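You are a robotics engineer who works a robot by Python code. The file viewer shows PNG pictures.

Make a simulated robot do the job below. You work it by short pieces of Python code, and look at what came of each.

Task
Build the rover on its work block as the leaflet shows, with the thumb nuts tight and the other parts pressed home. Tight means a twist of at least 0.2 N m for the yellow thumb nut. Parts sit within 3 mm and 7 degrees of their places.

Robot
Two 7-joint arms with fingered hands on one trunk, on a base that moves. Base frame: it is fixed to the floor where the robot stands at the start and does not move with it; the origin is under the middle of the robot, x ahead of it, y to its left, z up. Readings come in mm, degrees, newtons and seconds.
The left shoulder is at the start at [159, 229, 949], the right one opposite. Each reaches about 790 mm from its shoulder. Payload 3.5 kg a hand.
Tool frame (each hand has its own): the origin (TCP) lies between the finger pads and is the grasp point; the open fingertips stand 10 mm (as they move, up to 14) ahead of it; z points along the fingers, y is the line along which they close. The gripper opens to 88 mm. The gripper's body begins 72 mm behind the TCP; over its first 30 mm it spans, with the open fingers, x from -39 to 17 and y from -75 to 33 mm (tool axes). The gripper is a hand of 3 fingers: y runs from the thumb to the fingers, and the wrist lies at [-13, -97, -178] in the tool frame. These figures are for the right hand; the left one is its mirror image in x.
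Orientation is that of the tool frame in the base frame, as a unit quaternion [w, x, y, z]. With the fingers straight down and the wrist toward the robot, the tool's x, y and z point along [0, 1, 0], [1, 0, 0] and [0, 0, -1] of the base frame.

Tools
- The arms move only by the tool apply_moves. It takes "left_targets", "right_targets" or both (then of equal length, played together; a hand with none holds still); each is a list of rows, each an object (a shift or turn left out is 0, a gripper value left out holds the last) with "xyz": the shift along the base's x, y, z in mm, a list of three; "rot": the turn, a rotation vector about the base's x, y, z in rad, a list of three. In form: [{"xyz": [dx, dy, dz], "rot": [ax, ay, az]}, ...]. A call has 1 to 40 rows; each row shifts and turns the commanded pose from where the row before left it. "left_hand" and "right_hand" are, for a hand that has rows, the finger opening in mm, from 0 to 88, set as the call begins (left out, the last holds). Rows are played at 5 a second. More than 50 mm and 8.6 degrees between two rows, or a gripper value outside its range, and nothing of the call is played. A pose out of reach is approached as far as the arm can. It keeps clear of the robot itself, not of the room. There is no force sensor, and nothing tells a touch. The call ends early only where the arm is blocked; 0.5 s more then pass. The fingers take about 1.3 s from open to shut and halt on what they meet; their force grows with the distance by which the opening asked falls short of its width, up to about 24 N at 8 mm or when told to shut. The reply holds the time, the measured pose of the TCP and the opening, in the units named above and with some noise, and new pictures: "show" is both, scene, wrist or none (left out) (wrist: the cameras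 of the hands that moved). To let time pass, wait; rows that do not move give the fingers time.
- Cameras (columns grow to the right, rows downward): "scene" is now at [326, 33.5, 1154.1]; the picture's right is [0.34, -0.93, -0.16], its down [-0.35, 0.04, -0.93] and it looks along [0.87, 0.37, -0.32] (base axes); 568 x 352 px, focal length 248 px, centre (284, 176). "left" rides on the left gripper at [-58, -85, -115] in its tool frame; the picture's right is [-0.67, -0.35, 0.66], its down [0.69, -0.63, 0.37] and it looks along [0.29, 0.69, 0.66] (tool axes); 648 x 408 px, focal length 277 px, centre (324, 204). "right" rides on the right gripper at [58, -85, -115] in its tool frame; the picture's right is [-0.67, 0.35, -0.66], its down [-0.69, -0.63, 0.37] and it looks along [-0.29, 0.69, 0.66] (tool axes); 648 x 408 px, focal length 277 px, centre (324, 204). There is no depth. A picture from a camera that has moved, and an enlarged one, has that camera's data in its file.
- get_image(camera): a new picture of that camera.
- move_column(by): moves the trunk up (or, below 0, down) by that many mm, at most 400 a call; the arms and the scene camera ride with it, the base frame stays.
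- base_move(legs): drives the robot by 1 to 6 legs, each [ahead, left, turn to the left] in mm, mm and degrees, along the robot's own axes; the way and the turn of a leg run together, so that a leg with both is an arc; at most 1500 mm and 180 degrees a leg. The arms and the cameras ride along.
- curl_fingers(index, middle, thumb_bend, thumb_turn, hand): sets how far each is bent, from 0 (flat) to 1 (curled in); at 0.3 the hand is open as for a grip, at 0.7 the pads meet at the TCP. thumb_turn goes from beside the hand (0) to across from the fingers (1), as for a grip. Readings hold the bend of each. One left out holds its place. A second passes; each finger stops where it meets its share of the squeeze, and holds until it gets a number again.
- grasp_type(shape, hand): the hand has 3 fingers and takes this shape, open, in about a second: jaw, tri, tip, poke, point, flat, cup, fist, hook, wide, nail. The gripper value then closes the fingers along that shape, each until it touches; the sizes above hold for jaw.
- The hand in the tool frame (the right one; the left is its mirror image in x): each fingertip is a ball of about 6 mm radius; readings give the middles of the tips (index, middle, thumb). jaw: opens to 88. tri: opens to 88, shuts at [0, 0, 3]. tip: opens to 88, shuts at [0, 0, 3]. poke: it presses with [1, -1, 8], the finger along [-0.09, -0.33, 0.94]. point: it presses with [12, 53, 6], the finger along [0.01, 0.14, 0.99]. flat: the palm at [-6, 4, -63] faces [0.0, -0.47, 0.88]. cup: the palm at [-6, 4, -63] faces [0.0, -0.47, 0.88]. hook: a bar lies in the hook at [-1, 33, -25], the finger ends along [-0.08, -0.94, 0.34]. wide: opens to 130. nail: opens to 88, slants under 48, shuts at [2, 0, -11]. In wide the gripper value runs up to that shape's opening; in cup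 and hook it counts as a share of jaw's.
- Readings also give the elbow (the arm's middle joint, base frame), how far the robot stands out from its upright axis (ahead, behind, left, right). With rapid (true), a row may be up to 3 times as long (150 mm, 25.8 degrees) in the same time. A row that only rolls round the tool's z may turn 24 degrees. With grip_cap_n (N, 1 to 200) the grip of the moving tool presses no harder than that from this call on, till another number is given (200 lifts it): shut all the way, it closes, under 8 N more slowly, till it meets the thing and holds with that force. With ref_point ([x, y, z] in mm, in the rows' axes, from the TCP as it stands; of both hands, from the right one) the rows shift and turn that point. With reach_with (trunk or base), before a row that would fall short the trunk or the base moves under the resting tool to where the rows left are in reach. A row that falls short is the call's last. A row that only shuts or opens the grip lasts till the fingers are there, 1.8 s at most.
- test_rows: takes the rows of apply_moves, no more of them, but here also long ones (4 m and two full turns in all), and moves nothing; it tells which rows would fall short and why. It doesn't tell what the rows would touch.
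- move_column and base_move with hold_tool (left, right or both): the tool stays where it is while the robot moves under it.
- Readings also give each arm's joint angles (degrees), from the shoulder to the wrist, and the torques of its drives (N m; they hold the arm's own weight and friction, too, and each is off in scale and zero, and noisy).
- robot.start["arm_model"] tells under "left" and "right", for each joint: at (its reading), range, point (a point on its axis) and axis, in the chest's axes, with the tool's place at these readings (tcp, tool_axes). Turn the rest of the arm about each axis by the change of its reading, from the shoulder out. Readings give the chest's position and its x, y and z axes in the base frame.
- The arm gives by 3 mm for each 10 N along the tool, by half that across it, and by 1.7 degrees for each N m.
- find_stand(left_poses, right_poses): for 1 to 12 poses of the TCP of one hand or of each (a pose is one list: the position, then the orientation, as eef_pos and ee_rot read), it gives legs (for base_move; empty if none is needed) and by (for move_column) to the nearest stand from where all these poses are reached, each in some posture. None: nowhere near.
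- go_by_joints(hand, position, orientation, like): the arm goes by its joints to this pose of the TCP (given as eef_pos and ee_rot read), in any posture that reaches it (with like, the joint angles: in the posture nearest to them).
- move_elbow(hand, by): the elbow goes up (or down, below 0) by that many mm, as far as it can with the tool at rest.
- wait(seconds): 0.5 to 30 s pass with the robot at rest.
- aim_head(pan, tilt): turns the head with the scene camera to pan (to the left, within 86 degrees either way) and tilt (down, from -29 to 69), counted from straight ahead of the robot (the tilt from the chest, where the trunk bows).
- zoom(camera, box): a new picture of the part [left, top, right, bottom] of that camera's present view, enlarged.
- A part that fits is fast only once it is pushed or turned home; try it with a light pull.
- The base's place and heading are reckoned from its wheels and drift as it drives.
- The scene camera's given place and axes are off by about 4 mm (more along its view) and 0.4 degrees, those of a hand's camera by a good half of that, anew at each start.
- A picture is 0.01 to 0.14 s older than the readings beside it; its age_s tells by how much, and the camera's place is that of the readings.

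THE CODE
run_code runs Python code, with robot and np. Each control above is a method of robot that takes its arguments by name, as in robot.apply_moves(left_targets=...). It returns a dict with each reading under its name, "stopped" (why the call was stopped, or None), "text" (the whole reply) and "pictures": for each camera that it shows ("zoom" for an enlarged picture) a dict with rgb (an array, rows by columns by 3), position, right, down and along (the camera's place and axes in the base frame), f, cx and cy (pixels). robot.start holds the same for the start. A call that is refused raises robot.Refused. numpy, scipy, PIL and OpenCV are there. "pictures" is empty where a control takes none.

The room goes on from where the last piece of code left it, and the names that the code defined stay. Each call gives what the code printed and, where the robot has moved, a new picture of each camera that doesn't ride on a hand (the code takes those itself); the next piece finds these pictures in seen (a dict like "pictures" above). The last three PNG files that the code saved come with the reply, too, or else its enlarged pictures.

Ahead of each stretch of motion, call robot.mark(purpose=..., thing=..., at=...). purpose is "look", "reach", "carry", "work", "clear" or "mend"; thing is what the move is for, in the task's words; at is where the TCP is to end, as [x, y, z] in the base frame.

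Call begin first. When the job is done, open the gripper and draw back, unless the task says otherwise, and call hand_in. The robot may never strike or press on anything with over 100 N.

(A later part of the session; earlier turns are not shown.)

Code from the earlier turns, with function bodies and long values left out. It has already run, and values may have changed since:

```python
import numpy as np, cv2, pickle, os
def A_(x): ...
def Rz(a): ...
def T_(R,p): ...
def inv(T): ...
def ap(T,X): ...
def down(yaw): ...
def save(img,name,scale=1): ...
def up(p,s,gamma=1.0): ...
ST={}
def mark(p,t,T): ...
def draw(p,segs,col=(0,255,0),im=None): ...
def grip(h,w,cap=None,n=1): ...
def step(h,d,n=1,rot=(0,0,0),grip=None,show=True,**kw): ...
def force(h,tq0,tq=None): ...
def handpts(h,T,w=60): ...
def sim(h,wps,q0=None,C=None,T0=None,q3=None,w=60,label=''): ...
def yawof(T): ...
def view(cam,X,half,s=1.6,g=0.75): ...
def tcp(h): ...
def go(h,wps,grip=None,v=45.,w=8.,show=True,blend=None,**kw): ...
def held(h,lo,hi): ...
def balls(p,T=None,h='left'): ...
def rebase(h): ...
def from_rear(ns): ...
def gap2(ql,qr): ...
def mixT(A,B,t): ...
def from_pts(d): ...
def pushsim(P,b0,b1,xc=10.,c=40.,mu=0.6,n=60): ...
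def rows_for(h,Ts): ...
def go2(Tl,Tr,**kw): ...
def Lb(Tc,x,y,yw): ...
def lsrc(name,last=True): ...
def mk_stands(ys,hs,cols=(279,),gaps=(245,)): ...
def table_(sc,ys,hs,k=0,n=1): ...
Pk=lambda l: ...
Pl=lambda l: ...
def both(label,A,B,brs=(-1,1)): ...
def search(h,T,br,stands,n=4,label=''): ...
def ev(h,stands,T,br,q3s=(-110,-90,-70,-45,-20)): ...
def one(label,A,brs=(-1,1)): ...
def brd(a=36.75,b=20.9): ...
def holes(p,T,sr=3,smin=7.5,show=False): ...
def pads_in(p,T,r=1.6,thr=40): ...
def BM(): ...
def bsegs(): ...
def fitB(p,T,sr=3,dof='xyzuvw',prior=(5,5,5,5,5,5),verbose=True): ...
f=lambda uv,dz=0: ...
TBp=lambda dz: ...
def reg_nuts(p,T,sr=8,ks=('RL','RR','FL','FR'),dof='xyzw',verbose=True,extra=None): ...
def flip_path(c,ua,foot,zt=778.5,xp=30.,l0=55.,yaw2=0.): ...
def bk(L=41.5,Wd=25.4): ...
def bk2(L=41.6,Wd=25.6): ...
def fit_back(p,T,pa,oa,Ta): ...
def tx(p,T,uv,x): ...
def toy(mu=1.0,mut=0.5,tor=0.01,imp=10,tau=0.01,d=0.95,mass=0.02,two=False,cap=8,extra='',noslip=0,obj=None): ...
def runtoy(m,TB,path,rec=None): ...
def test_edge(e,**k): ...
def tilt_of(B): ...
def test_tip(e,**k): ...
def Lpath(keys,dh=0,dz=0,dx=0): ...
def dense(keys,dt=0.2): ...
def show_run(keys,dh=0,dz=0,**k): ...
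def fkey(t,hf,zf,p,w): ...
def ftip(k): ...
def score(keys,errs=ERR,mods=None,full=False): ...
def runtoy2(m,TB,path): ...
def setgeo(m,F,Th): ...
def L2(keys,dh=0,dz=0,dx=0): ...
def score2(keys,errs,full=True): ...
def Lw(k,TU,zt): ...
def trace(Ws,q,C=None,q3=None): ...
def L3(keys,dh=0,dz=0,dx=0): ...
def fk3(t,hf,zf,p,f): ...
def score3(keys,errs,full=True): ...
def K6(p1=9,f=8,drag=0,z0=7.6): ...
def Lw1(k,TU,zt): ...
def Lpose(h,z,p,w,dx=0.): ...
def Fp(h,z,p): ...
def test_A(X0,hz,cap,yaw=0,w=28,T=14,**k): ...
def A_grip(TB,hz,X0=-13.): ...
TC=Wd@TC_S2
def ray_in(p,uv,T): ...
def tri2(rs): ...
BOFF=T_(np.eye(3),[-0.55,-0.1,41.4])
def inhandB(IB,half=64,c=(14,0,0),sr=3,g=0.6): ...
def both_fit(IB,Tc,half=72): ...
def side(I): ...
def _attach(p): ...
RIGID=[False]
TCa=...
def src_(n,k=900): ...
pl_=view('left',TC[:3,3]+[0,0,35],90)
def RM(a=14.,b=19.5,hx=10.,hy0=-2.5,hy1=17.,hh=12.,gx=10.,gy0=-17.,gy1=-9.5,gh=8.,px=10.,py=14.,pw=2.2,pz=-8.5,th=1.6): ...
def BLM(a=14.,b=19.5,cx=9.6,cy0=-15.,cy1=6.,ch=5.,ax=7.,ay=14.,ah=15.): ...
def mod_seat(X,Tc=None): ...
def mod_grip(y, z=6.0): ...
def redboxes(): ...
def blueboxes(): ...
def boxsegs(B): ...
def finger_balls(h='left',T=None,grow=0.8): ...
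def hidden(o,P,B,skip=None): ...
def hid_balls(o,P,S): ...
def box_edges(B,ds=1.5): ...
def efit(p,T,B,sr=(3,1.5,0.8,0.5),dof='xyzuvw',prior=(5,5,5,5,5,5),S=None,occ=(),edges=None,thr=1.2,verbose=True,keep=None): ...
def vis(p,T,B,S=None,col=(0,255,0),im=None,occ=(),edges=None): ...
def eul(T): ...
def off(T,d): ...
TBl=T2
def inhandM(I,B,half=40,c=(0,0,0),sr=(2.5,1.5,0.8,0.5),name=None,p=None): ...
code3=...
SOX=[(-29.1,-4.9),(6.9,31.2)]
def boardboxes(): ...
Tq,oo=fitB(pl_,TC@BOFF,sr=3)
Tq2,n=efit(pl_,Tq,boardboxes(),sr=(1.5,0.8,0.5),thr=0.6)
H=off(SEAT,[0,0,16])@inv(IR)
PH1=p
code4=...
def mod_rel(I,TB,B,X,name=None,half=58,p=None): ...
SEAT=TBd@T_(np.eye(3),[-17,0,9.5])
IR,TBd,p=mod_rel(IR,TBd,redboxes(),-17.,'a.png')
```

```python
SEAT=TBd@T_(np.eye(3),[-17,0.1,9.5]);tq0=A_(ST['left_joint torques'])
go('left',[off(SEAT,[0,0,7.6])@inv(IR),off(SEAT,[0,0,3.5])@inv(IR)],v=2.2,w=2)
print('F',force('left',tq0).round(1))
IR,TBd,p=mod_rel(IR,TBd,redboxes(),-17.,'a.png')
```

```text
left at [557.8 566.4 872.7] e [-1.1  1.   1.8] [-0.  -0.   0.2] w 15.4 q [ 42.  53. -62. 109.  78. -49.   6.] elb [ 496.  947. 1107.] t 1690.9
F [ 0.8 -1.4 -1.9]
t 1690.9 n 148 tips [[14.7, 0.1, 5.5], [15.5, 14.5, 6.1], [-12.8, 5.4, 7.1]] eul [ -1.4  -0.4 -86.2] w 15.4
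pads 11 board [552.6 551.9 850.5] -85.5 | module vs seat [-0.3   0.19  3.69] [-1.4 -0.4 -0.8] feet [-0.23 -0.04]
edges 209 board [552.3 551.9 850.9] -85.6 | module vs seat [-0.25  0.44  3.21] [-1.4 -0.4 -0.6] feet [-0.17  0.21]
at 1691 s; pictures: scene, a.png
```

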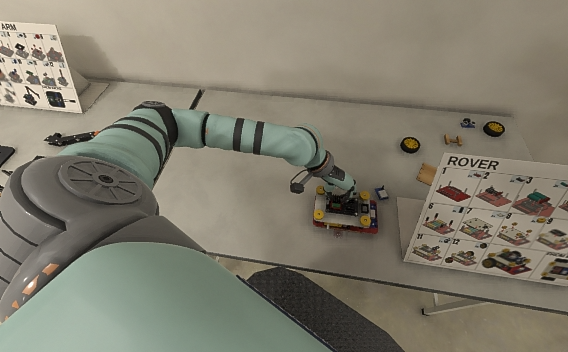

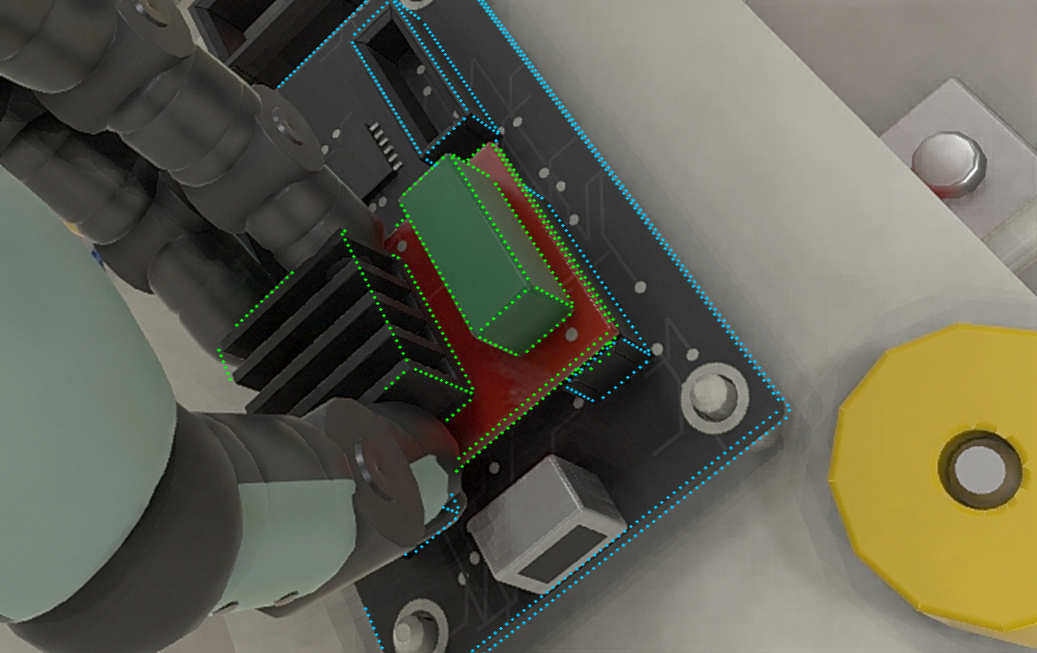

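```python
mark('work','red driver module',off(tcp('left'),[0,0,-6]))
for dz in (-4,-3):
    step('left',[0,0,dz],2,show=False);print('F',force('left',tq0).round(1))
    IR,TBd,p=mod_rel(IR@T_(np.eye(3),[0,0,0.5]),TBd,redboxes(),-17.,'a.png')
```

```text
F [ 1.1 -4.4 -5.9]
t 1691.5 n 157 tips [[15.6, -0.0, 2.2], [16.4, 14.4, 2.3], [-12.6, 5.4, 3.3]] eul [  0.4  -0.  -86. ] w 15.5
pads 10 board [553.  553.  852.1] -85.2 | module vs seat [-0.16 -0.06  1.49] [ 0.4 -0.  -0.8] feet [-0.15  0.  ]
edges 199 board [552.8 553.1 852.5] -85.6 | module vs seat [-0.07  0.03  1.03] [ 0.4 -0.  -0.4] feet [-0.06  0.1 ]
F [-0.5 -2.3 -9.4]
t 1692.1 n 151 tips [[15.2, -0.6, 1.4], [16.2, 13.8, 1.8], [-13.0, 5.1, 1.5]] eul [ -0.6   2.1 -85.4] w 15.6
pads 10 board [553.  553.  852.1] -85.2 | module vs seat [ 0.23  0.36 -0.15] [-0.6  2.1 -0.2] feet [-0.12  0.26]
edges 193 board [552.8 553.1 852.5] -85.5 | module vs seat [ 0.31  0.46 -0.59] [-0.6  2.1  0.2] feet [-0.03  0.36]
at 1692 s; pictures: scene, a.png
```

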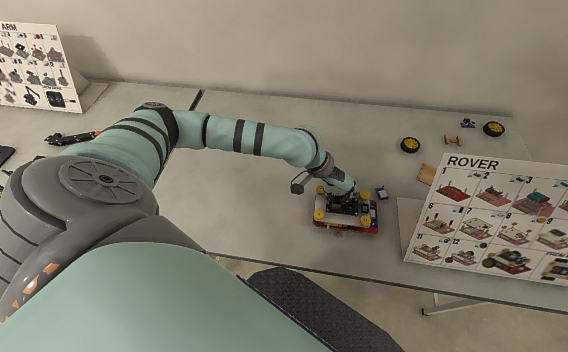

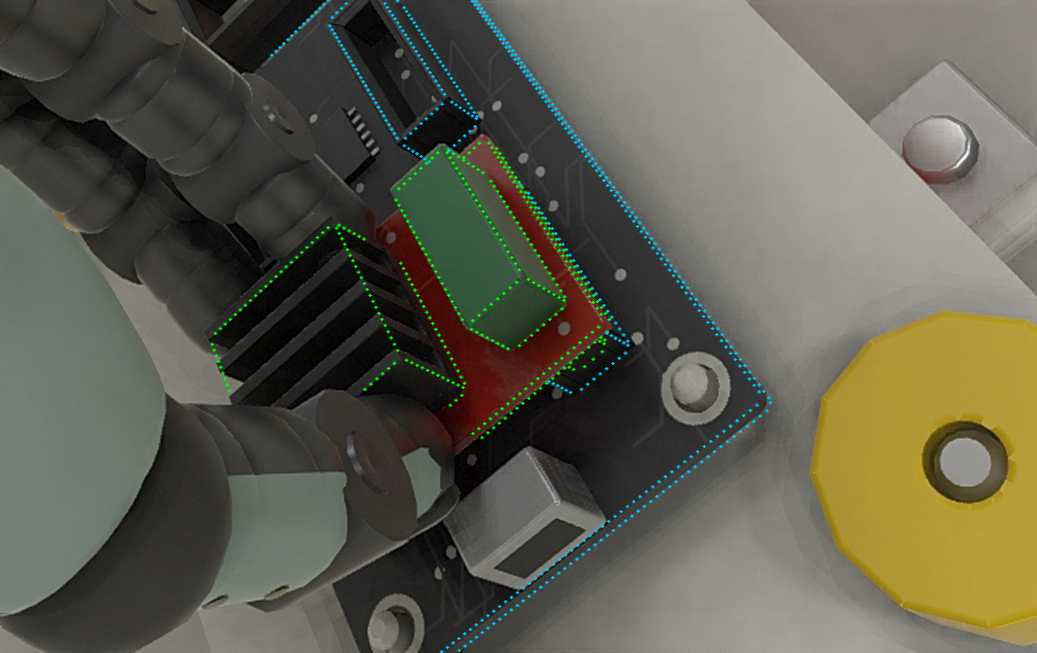

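```python
step('left',[0,0,-3],1,show=False);print('F',force('left',tq0).round(1))
IR,TBd,p=mod_rel(IR,TBd,redboxes(),-17.,'b.png')
step('left',[0,0,8.5],3,show=False);print('F',force('left',tq0).round(1))
IR,TBd,p=mod_rel(inv(tcp('left'))@TBd@T_(np.eye(3),[-17,0,9.5+1]),TBd,redboxes(),-17.,'a.png')
```

```text
F [ -1.6  -2.  -15.5]
t 1692.6 n 131 tips [[17.1, -1.6, 2.0], [18.6, 12.7, 2.7], [-10.6, 5.3, -1.5]] eul [ -0.7   9.8 -83. ] w 15.7
pads 11 board [553.1 553.  851.6] -85.2 | module vs seat [-1.81  0.59 -1.  ] [-0.7  9.8  2.2] feet [-3.42  0.41]
edges 190 board [552.9 553.1 852.1] -85.6 | module vs seat [-1.69  0.66 -1.49] [-0.7  9.8  2.6] feet [-3.3   0.47]
F [-0.1  0.2  0.7]
t 1693.5 n 162 tips [[14.8, 0.1, 5.7], [15.6, 14.6, 5.8], [-12.5, 5.0, 5.9]] eul [  0.5   0.2 -86.3] w 15.4
pads 10 board [553.3 551.8 850.6] -85.4 | module vs seat [-0.59 -0.31  2.04] [ 0.5  0.2 -0.9] feet [-0.62 -0.22]
edges 210 board [553.  552.  851.1] -85.7 | module vs seat [-0.44 -0.17  1.52] [ 0.5  0.2 -0.6] feet [-0.48 -0.08]
at 1694 s; pictures: scene, b.png, a.png
```

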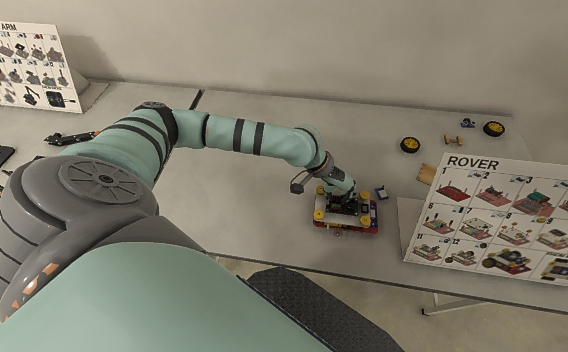

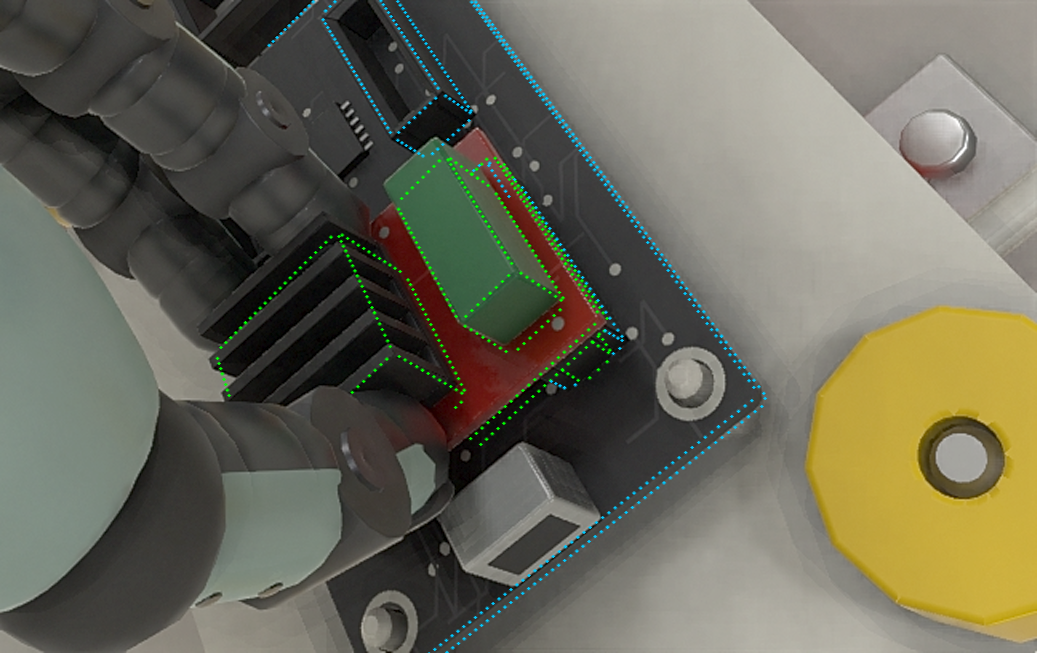

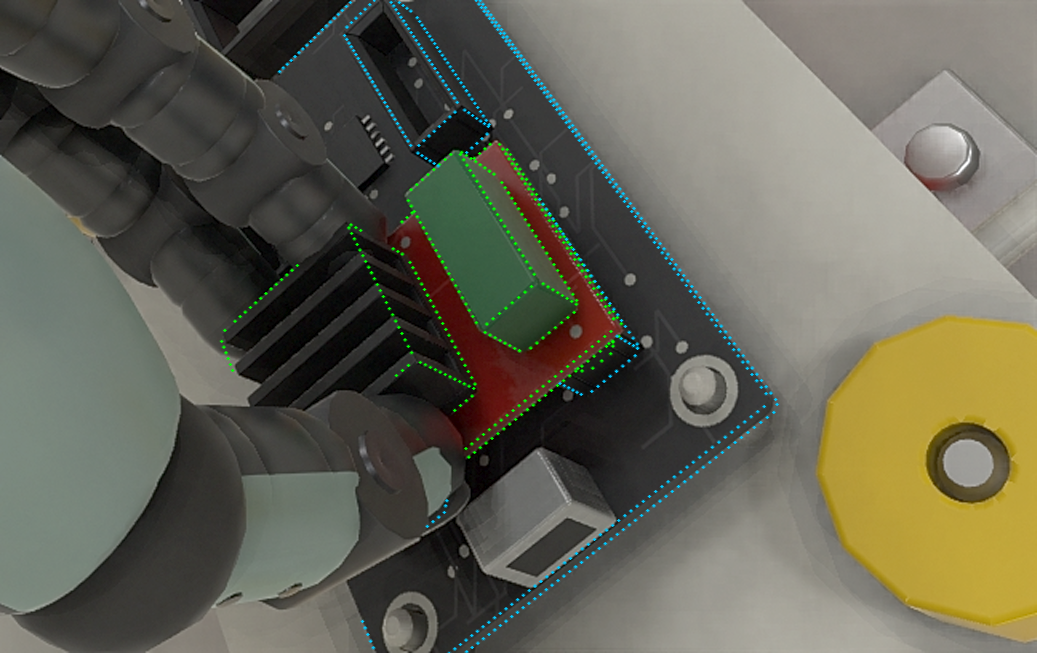

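```python
code5='''
def mod_z(TB,B,X,name=None,half=58,p=None,zs=(0,1.5,3,4.5)):
    """height of a module that stands in its sockets"""
    S0=TB@T_(np.eye(3),[X,0,9.5]);p=view('left',ap(S0,[0,-8,-6]),half,s=1.6,g=0.7) if p is None else p;S=finger_balls()
    Tb,oo=fitB(p,TB,sr=3,dof='xyzw',verbose=False)
    Tb,nb=efit(p,Tb,boardboxes(),sr=(1.2,0.8,0.5),thr=0.6,S=S,occ=[(S0,B)],dof='xyzuvw',prior=(1,1,0.6,1,1,0.6),verbose=False)
    S0=Tb@T_(np.eye(3),[X,0,9.5]);R=[efit(p,S0@T_(np.eye(3),[0,0,z]),B,sr=(1.2,0.8,0.5),S=S,prior=(.3,.3,2,1.5,1.5,1),verbose=False) for z in zs];Tm,n=max(R,key=lambda a:a[1]);E=inv(S0)@Tm
    print('t %.1f board'%ST['t'],Tb[:3,3].round(1),eul(Tb),nb,'| module vs seat',E[:3,3].round(2),eul(E),n,'w',ST['left_gripper_width'])
    if name: save(vis(p,Tb,boardboxes(),S,(0,200,255),vis(p,Tm,B,S),occ=[(Tm,B)]),name)
    return Tb,Tm,p
'''
open('lib25.py','a').write(code5);exec(code5)
_=mod_z(TBd,redboxes(),-17,p=p)
step('left',[0,0,2.5],2,show=False);print('F',force('left',tq0).round(1))
Tb,Tm,p=mod_z(TBd,redboxes(),-17,'a.png')
```

```text
t 1693.5 board [553.2 551.7 850.8] [  0.4  -0.3 -85.7] 216 | module vs seat [-0.36 -0.07  1.6 ] [ 0.3  0.3 -0.7] 156 w 15.4
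F [-0.2 -1.6  2.6]
t 1694.4 board [553.1 551.7 852.3] [  0.7  -0.3 -86. ] 205 | module vs seat [-0.5  -0.04  1.94] [-0.   0.3 -0.7] 157 w 15.3
at 1694 s; pictures: scene, a.png
```

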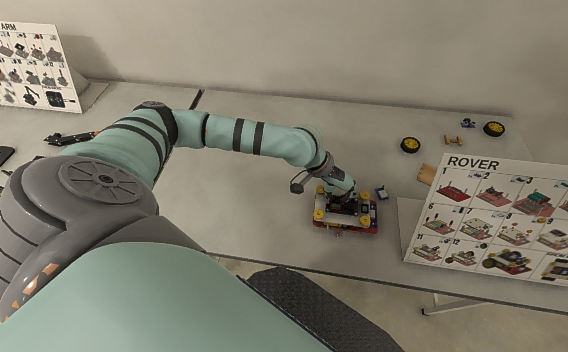

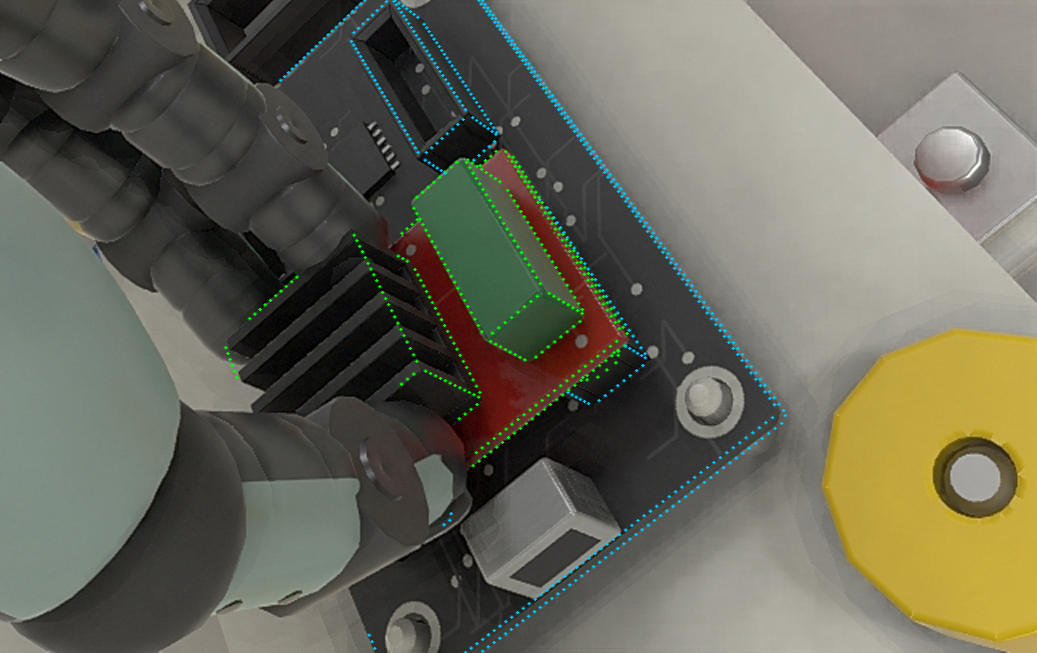

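```python
TBd=T_(Rz(-85.5),[553,551.8,850.8]);SEAT=TBd@T_(np.eye(3),[-17,0,9.5])
step('left',[0,0,-2],1,grip=28,show=False,grip_cap_n=200);grip('left',28)
P0=SEAT@T_(down(0),[0.3,2.8,11.4+9.0+5])
mark('work','red driver module',off(P0,[0,0,-12]))
go('left',[P0],v=10);rebase('left')
Tb,Tm,p=mod_z(TBd,redboxes(),-17,'a.png');PZ0=p
ps=view('scene',SEAT[:3,3],60,s=1.8,g=0.7);save(ps,'b.png')
```

```text
width 27.7 tips [[-5.5, 20.1, 3.1], [8.7, 20.5, 3.0], [0.3, -21.4, 3.1]] pos [556.4, 567.3, 872.7] None
left at [554.5 568.7 885.7] e [-0.8  1.5  1.1] [-0.1  0.2 -0. ] w 27.6 q [ 43.  54. -62. 113.  76. -53.  12.] elb [ 503.  946. 1116.] t 1696.6
t 1696.6 board [554.5 554.2 849.9] [  1.5  -0.3 -85.7] 236 | module vs seat [-0.37 -0.01  2.06] [-1.3  0.3 -1.3] 179 w 27.6
at 1697 s; pictures: scene, a.png, b.png
```

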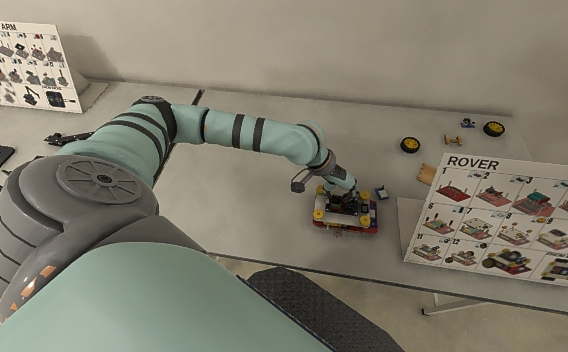

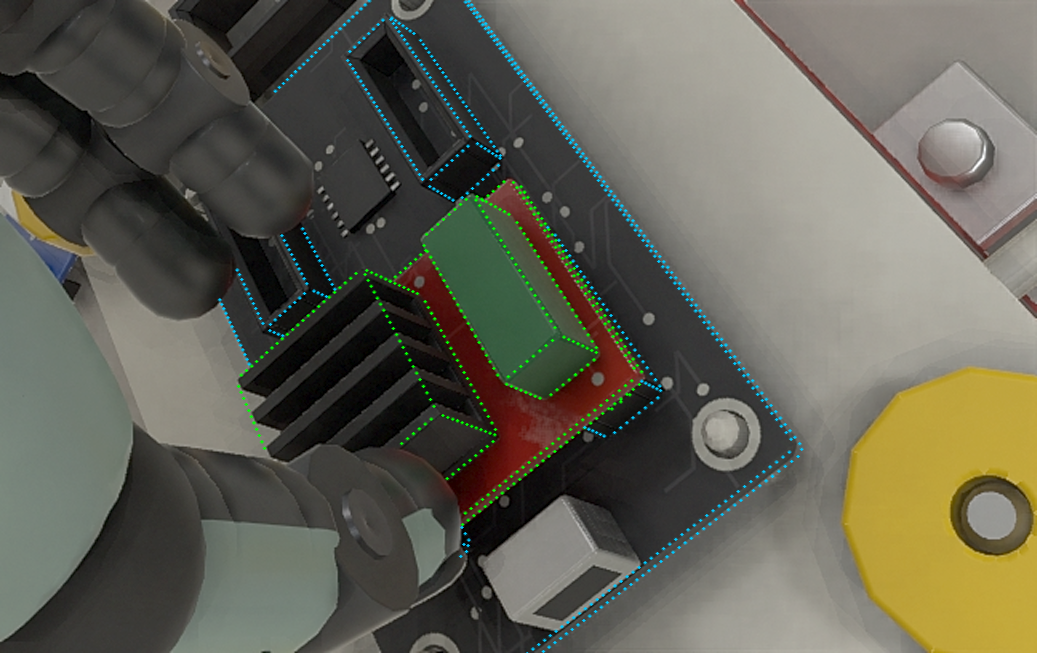

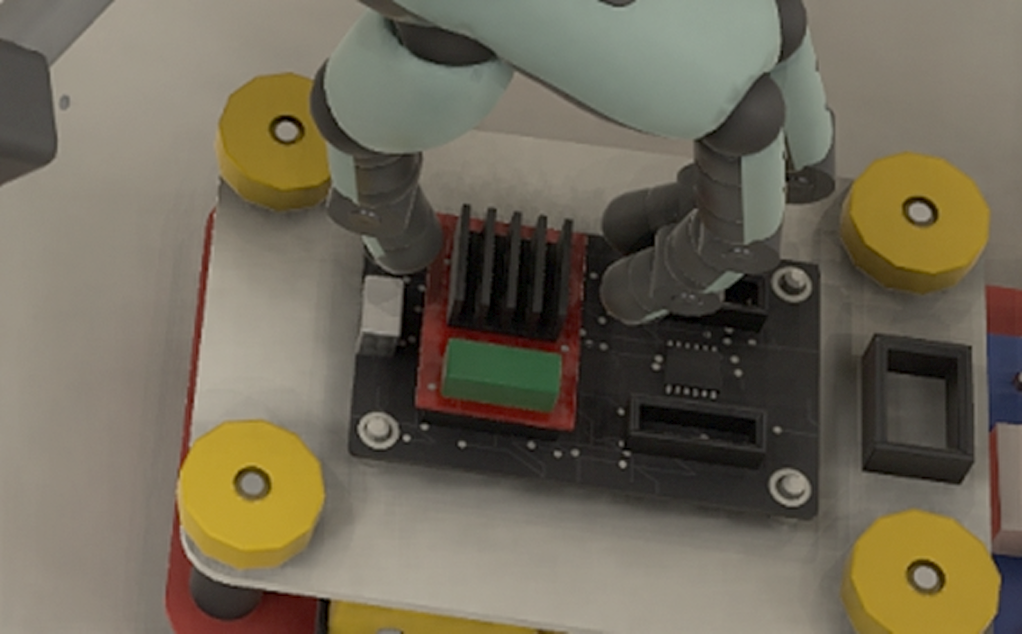

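```python
TBd=T_(Rz(-85.6),Tb[:3,3]);SEAT=TBd@T_(np.eye(3),[-17,0,9.5]);P0=SEAT@T_(down(0),[0.3,2.8,11.4+9.0+5])
grip('left',0,20)
go('left',[off(P0,[0,0,-2])],v=4);tq0=A_(ST['left_joint torques'])
for dz in (-5,-3):
    step('left',[0,0,dz],2,show=False);print('F',force('left',tq0).round(1),ST['left_eef_pos'],ST['left_fingertips'])
    Tb,Tm,p=mod_z(TBd,redboxes(),-17,'a.png',zs=(-1.5,0,1.5))
```

```text
width 0.0 tips [[-5.2, 1.0, 2.0], [8.4, 2.3, 3.0], [-0.1, -5.3, 2.5]] pos [552.6, 569.5, 887.7] None
left at [556.  571.1 882.8] e [-1.8 -2.2  1.1] [-0.   0.2 -0. ] w 0.0 q [ 43.  54. -62. 112.  76. -53.  12.] elb [ 502.  944. 1114.] t 1698.9
F [-2.7  0.6 -6.3] [554.7, 569.3, 881.8] [[-4.4, -2.2, 2.6], [7.6, 0.9, 1.6], [0.6, 1.8, 0.1]]
t 1700.0 board [552.8 553.9 852.5] [  1.6  -1.  -85.8] 210 | module vs seat [-0.14  0.17  1.32] [-1.4  0.1 -0.8] 187 w 0.0
F [ -4.8   1.2 -14.7] [554.6, 569.2, 881.6] [[-3.9, -1.8, 2.0], [7.6, 0.9, 1.6], [2.5, 3.2, -1.0]]
t 1700.7 board [553.2 554.3 851.5] [  0.7  -0.7 -86. ] 222 | module vs seat [-0.11 -0.    1.19] [-1.2  0.5 -0.8] 184 w 0.0
at 1701 s; pictures: scene, a.png
```

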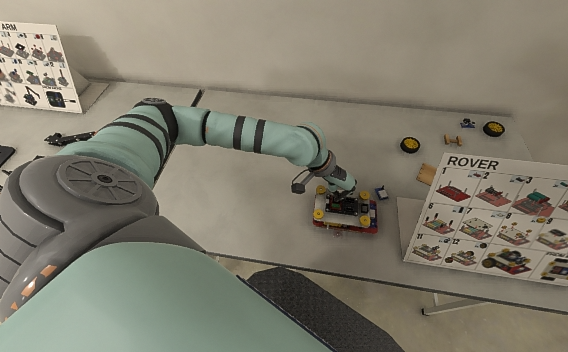

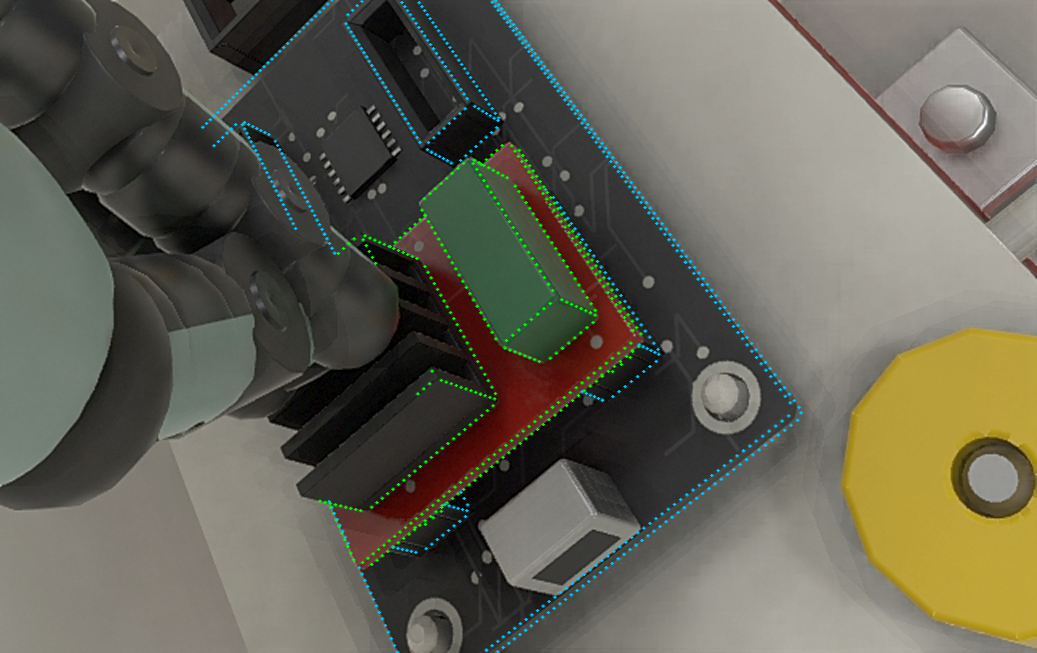

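```python
step('left',[0,0,-4.5],2,show=False);print('F',force('left',tq0).round(1),ST['left_eef_pos'],ST['left_fingertips'])
pA=view('left',ap(SEAT,[0,-8,-6]),58,s=1.6,g=0.7);SA=finger_balls()
step('left',[0,0,17],3,show=False)
Tb,Tm,p=mod_z(TBd,redboxes(),-17,'b.png',zs=(-1.5,0,1.5),p=pA)
rebase('left')
Tb,Tm,p=mod_z(TBd,redboxes(),-17,'a.png',zs=(-1.5,0,1.5))
```

```text
F [ -4.2  -1.3 -24.4] [554.6, 569.1, 881.4] [[-3.9, -1.8, 2.0], [7.6, 0.9, 1.6], [2.5, 3.2, -1.0]]
t 1702.3 board [553.9 553.2 852.7] [  0.5  -0.2 -85.9] 220 | module vs seat [0.14 0.14 0.68] [-0.4 -0.8 -0.7] 204 w 0.0
t 1702.3 board [552.5 554.8 851.1] [  0.3   0.5 -85.7] 241 | module vs seat [0.26 0.12 0.47] [ 0.3 -1.5 -0.7] 204 w 0.0
at 1702 s; pictures: scene, b.png, a.png
```

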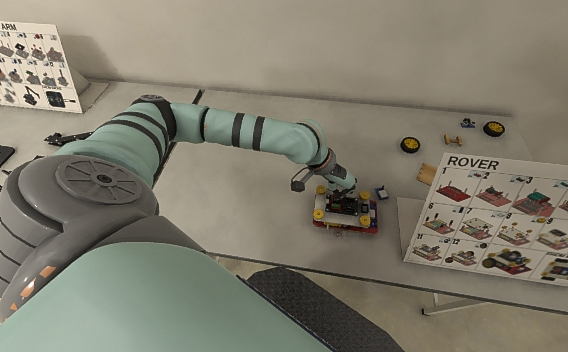

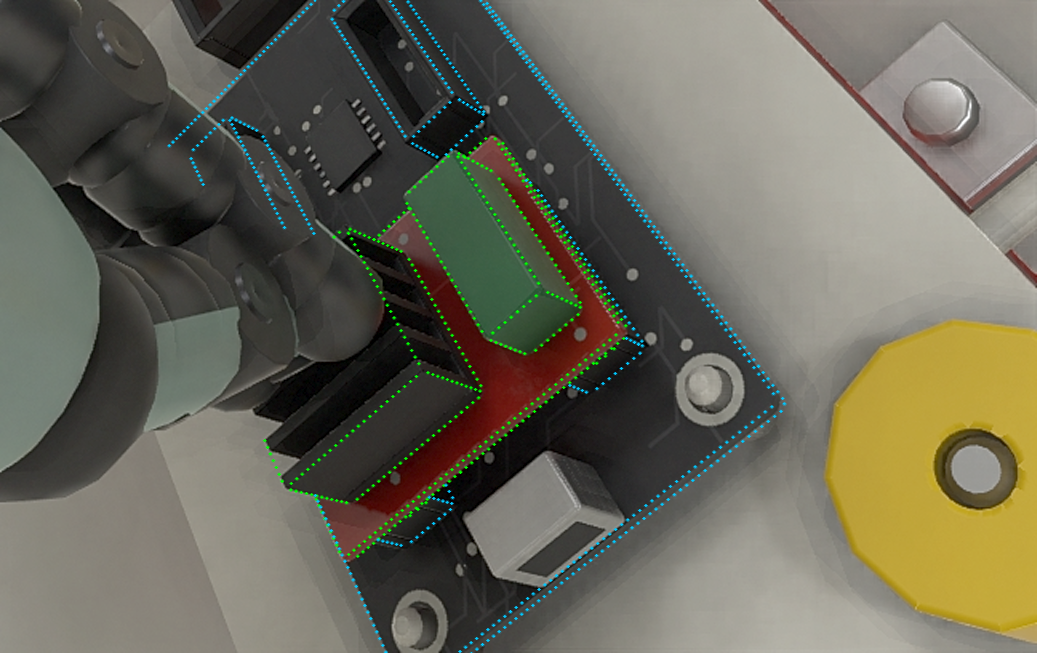

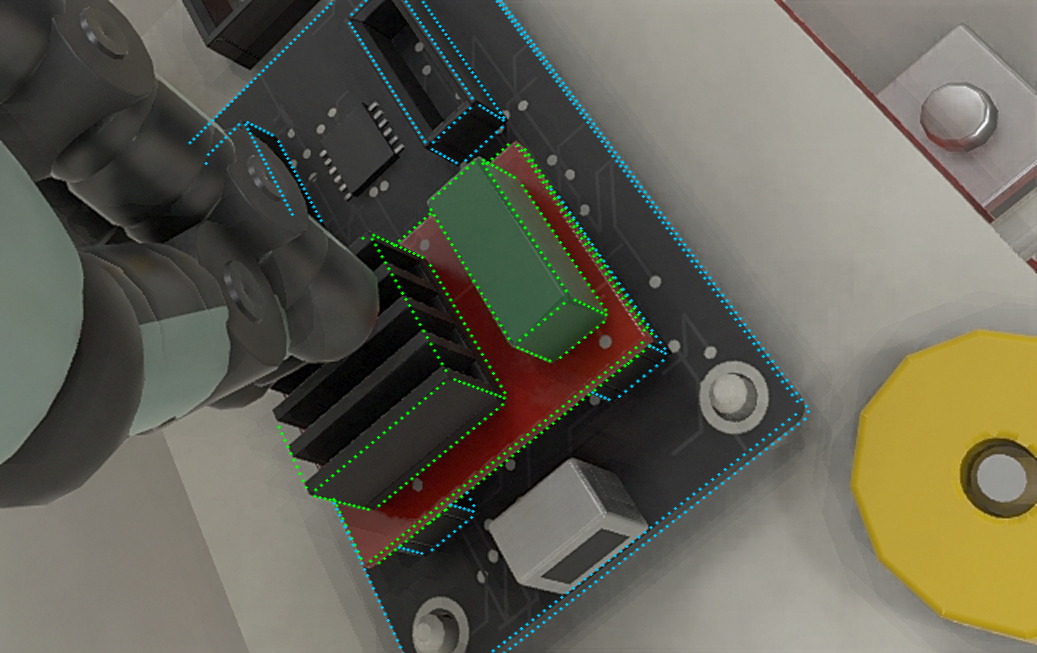

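```python
GB=mod_grip(-6.7,6.4);G=TBl@GB
for p_,r in handpts('left',G,35): print(ap(inv(TCa),p_).round(0),r)
src_('reg_nuts',900);src_('nuts_scene',600)
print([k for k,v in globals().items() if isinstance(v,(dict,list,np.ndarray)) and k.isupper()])
W1=[off(tcp('left'),[3,-5,14]),off(G,[-8,22,75]),off(G,[0,3,28])]
sim('left',W1+[G],w=35)
```

```text
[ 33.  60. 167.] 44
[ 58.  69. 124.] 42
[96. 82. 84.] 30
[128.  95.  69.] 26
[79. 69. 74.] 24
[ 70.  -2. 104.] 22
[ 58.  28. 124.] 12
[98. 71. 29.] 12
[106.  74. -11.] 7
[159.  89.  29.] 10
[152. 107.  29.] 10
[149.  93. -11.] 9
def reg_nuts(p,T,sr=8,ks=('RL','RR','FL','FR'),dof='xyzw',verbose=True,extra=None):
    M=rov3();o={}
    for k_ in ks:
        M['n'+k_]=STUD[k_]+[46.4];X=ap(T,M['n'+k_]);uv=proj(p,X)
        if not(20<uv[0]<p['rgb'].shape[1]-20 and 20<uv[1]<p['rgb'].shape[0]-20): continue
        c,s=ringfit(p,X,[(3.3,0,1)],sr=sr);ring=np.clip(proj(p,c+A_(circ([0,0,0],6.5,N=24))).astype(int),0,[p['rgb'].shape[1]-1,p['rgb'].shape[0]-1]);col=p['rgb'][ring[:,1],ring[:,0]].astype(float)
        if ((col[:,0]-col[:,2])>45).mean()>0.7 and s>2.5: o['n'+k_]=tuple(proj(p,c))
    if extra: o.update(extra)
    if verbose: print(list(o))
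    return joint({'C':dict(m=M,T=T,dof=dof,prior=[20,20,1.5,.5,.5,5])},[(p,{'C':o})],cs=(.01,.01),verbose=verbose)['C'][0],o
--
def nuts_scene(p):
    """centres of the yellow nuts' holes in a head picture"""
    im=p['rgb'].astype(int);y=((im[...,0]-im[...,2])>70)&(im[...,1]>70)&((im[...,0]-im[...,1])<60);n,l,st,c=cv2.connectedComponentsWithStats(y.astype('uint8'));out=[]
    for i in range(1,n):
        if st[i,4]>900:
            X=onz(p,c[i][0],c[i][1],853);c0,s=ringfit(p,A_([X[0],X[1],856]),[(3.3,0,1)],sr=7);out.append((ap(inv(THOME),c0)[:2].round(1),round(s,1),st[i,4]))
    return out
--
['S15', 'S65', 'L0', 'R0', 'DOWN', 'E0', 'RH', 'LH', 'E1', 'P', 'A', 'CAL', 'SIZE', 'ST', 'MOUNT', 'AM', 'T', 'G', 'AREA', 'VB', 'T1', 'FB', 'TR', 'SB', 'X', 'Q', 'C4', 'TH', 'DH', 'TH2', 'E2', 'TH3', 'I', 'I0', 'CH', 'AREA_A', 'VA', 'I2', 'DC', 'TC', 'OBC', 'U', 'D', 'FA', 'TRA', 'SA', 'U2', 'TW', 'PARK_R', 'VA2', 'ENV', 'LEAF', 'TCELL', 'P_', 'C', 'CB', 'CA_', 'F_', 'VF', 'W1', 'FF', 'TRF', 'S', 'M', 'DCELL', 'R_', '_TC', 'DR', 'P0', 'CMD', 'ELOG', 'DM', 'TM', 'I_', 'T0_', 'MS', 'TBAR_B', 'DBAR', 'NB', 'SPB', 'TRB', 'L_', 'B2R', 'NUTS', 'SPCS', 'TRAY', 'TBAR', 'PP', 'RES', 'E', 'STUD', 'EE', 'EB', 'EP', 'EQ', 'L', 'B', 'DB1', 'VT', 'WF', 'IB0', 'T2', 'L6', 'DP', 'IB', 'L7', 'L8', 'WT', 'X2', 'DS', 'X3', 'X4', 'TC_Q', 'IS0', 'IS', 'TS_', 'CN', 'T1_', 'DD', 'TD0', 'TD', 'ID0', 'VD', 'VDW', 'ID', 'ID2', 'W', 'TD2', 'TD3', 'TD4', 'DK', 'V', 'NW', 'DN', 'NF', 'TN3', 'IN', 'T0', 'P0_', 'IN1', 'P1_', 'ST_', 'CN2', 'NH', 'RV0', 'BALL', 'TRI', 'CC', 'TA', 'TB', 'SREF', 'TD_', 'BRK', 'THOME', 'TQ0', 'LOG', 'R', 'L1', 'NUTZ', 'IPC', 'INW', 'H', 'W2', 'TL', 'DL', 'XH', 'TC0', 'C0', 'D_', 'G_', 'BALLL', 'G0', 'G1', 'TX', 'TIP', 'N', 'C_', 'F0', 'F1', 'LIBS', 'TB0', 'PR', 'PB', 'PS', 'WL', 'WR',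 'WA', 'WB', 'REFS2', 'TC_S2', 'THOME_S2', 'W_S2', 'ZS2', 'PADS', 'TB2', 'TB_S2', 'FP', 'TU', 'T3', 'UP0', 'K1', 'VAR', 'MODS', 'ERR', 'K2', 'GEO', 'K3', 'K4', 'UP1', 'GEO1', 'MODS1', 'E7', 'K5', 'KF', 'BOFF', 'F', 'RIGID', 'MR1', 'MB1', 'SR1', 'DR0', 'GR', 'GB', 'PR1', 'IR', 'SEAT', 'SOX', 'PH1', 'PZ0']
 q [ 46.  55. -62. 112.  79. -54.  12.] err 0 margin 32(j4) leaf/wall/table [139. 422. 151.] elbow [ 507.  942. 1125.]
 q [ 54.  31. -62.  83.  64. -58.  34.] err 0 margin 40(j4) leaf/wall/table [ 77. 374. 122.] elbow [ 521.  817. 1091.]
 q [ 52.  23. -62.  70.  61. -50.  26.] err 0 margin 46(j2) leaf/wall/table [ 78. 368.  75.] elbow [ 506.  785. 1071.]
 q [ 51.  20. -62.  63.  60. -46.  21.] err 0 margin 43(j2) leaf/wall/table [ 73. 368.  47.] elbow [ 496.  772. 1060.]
at 1702 s; pictures: none, as the robot has not moved
```

```python
RIGID[0]=False
mark('reach','blue module',G)
go('left',W1,grip=36,v=36,w=8,grip_cap_n=200);rebase('left')
p=view('left',TBl[:3,3],45,s=1.6,g=0.7);S=finger_balls()
T1,n=efit(p,TBl,blueboxes(),sr=(5,3,1.5,0.8,0.5),S=S,dof='xyzw',prior=(5,5,1.5,5,5,5))
print(T1[:3,3],eul(T1))
save(draw(p,balls(p),(255,255,0),vis(p,T1,blueboxes(),S)),'a.png');PB1=p
ps=view('scene',SEAT[:3,3],60,s=1.8,g=0.7);save(ps,'b.png');PS1=ps
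```

```text
left at [643.5 432.7 826.2] e [-2.  -3.1  0.3] [ 0.1  0.1 -0.1] w 35.9 q [ 52.  24. -62.  72.  60. -51.  28.] elb [ 508.  785. 1074.] t 1704.2
 efit n 147 good 140 d [-1.66  1.46 -0.17  0.21] sd [0.18 0.12 0.34 0.18]
[650.84 435.82 788.83] [  0.    0.  -63.7]
at 1704 s; pictures: scene, a.png, b.png
```

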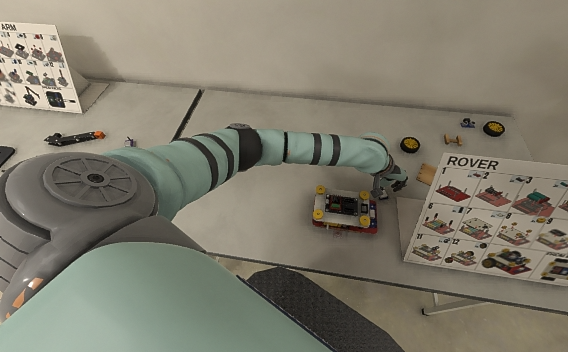

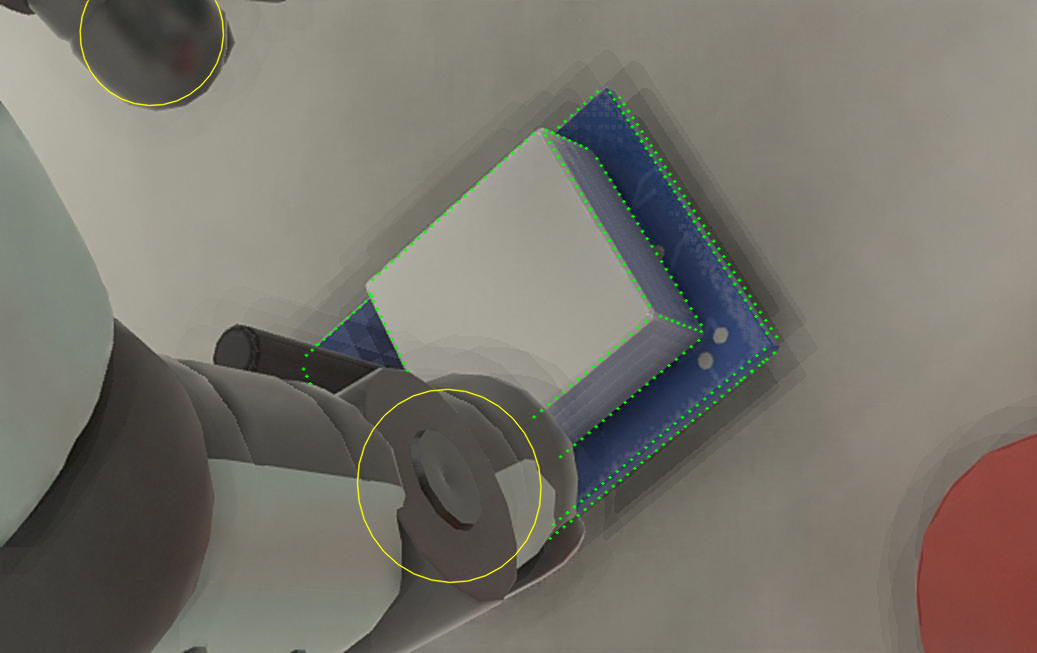

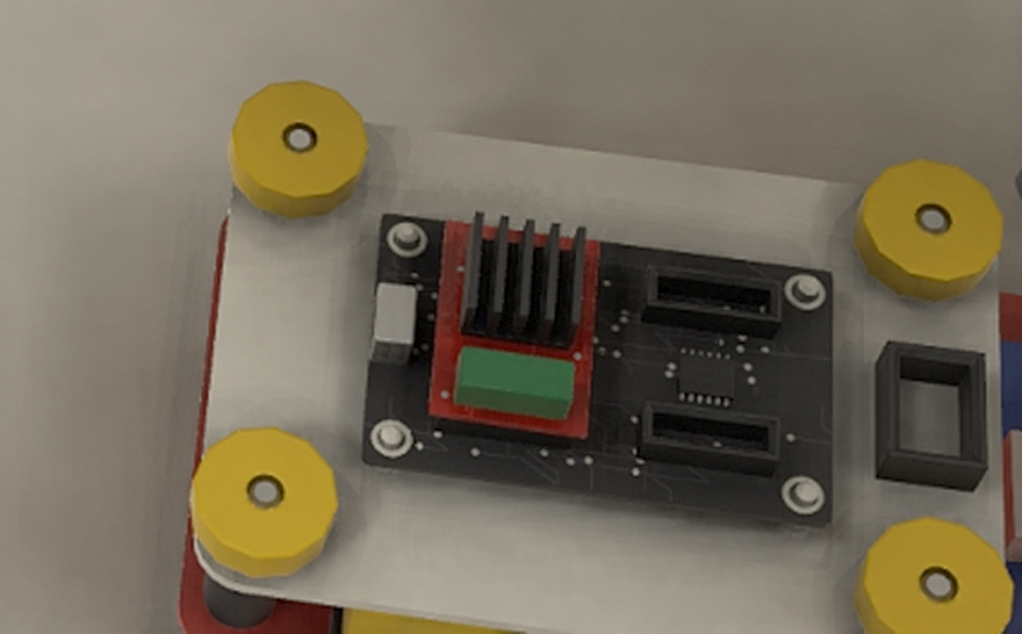

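```python
print(ST['left_fingertips'],ST['left_bend'])
TBl=T1;GB=mod_grip(-6.7,6.0);G=TBl@GB@T_(np.eye(3),[0,0.8,0])
go('left',[off(G,[0,0,12]),G],v=12);rebase('left')
p=view('left',TBl[:3,3],40,s=1.6,g=0.7);S=finger_balls()
T1,n=efit(p,TBl,blueboxes(),sr=(3,1.5,0.8,0.5),S=S,dof='xyzw',prior=(5,5,1.5,5,5,5))
print('tips in module',ap(inv(T1)@tcp('left'),A_(ST['left_fingertips'])).round(1),ST['left_fingertips'])
save(draw(p,balls(p),(255,255,0),vis(p,T1,blueboxes(),S)),'a.png');TBl=T1
```

```text
[[-5.5, 24.3, 3.4], [8.8, 24.1, 3.3], [1.2, -25.1, 1.7]] [0.54, 0.54, 0.54, 1.0]
left at [645.2 432.1 797.5] e [ 0.1  1.  -0.2] [ 0.1 -0.   0.1] w 35.9 q [ 51.  21. -63.  66.  59. -46.  24.] elb [ 503.  779. 1062.] t 1705.3
 efit n 157 good 149 d [ 0.41  0.35  0.69 -0.27] sd [0.17 0.11 0.24 0.19]
tips in module [[ 24.8 -11.7   4.2]
 [ 24.6   2.6   4.3]
 [-24.6  -5.2   5.9]] [[-5.5, 24.3, 3.4], [8.8, 24.1, 3.3], [1.2, -25.1, 1.7]]
at 1705 s; pictures: scene, a.png
```

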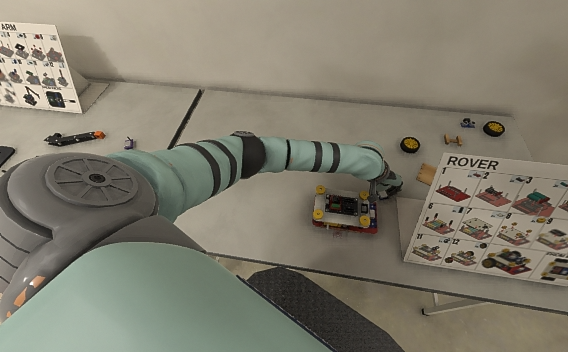

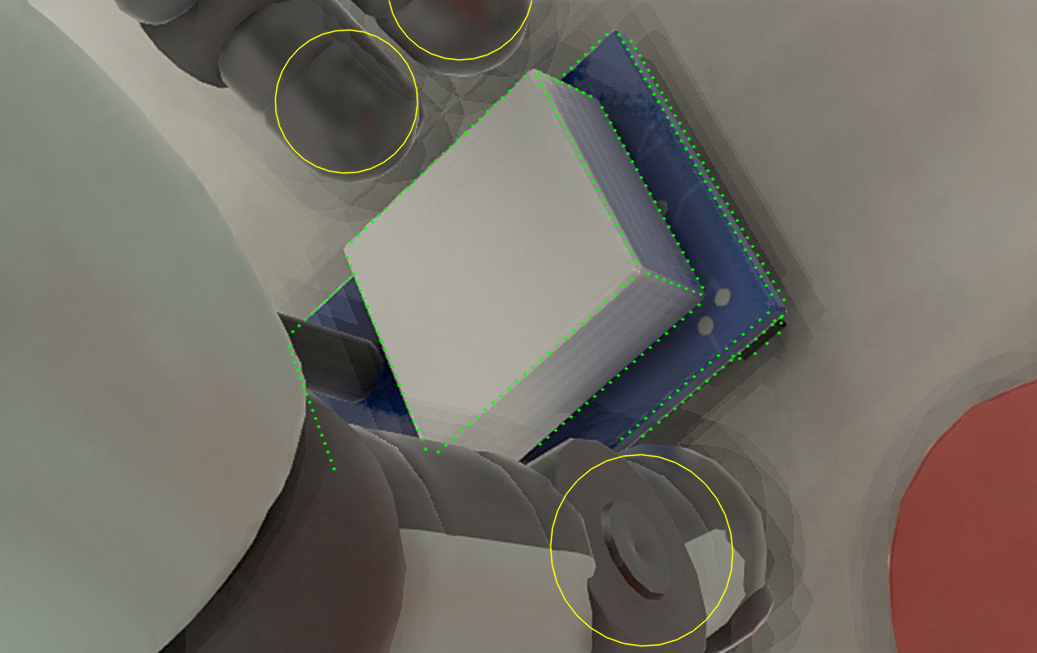

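```python
d=TBl[:3,:3]@A_([1.2,0,1.3])
r=step('left',d,1,grip=0,grip_cap_n=8);r=grip('left',0,8)
def refit(p,T,B,ds=((0,0,0),(-2,0,0),(2,0,0)),prior=(3,3,1.5,2,2,3)):
    S=finger_balls();R=[efit(p,T@T_(np.eye(3),d),B,sr=(2,1.5,0.8,0.5),S=S,prior=prior,verbose=False) for d in ds];return max(R,key=lambda a:a[1])
p=view('left',TBl[:3,3],40,s=1.6,g=0.7);T1,n=refit(p,TBl,blueboxes())
tp=ap(inv(T1)@tcp('left'),A_(ST['left_fingertips']));print(n,'tips in module',tp.round(1),eul(T1))
save(draw(p,balls(p),(255,255,0),vis(p,T1,blueboxes(),finger_balls())),'b.png')
held('left',12,21)
IBl=inv(tcp('left'))@T1;RIGID[0]=True
SEAT=TBd@T_(np.eye(3),[19.05,0,9.5+0.8]);mark('carry','blue module',SEAT@inv(IBl))
T=tcp('left');go('left',[off(T,[0,0,10]),off(T,[0,3,24])],v=14)
IBl,n,p=inhandM(IBl,blueboxes(),name='a.png')
```

```text
left pos [645.6 429.3 798.2] w 22.9 tq [12.52  2.29  3.16  2.57 -0.01  0.13 -0.02] 
width 17.2 tips [[-5.9, 13.1, 2.6], [8.6, 14.4, 3.0], [-0.2, -16.3, 2.2]] pos [645.1, 431.6, 798.5] None
93 tips in module [[ 14.8 -12.7   7.6]
 [ 16.8   1.7   6.9]
 [-14.3  -5.8   7. ]] [  1.5   1.7 -61.3]
left at [646.4 434.3 822.4] e [-0.   1.2 -1. ] [ 0.3 -0.1  0.1] w 16.6 q [ 52.  24. -62.  71.  60. -50.  27.] elb [ 508.  788. 1070.] t 1707.7
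t 1707.7 n 81 tips [[13.1, -12.7, 7.7], [15.2, 1.7, 7.1], [-15.0, -6.6, 7.6]] eul [  0.8   1.1 -60.8] w 16.6
at 1708 s; pictures: scene, b.png, a.png
```

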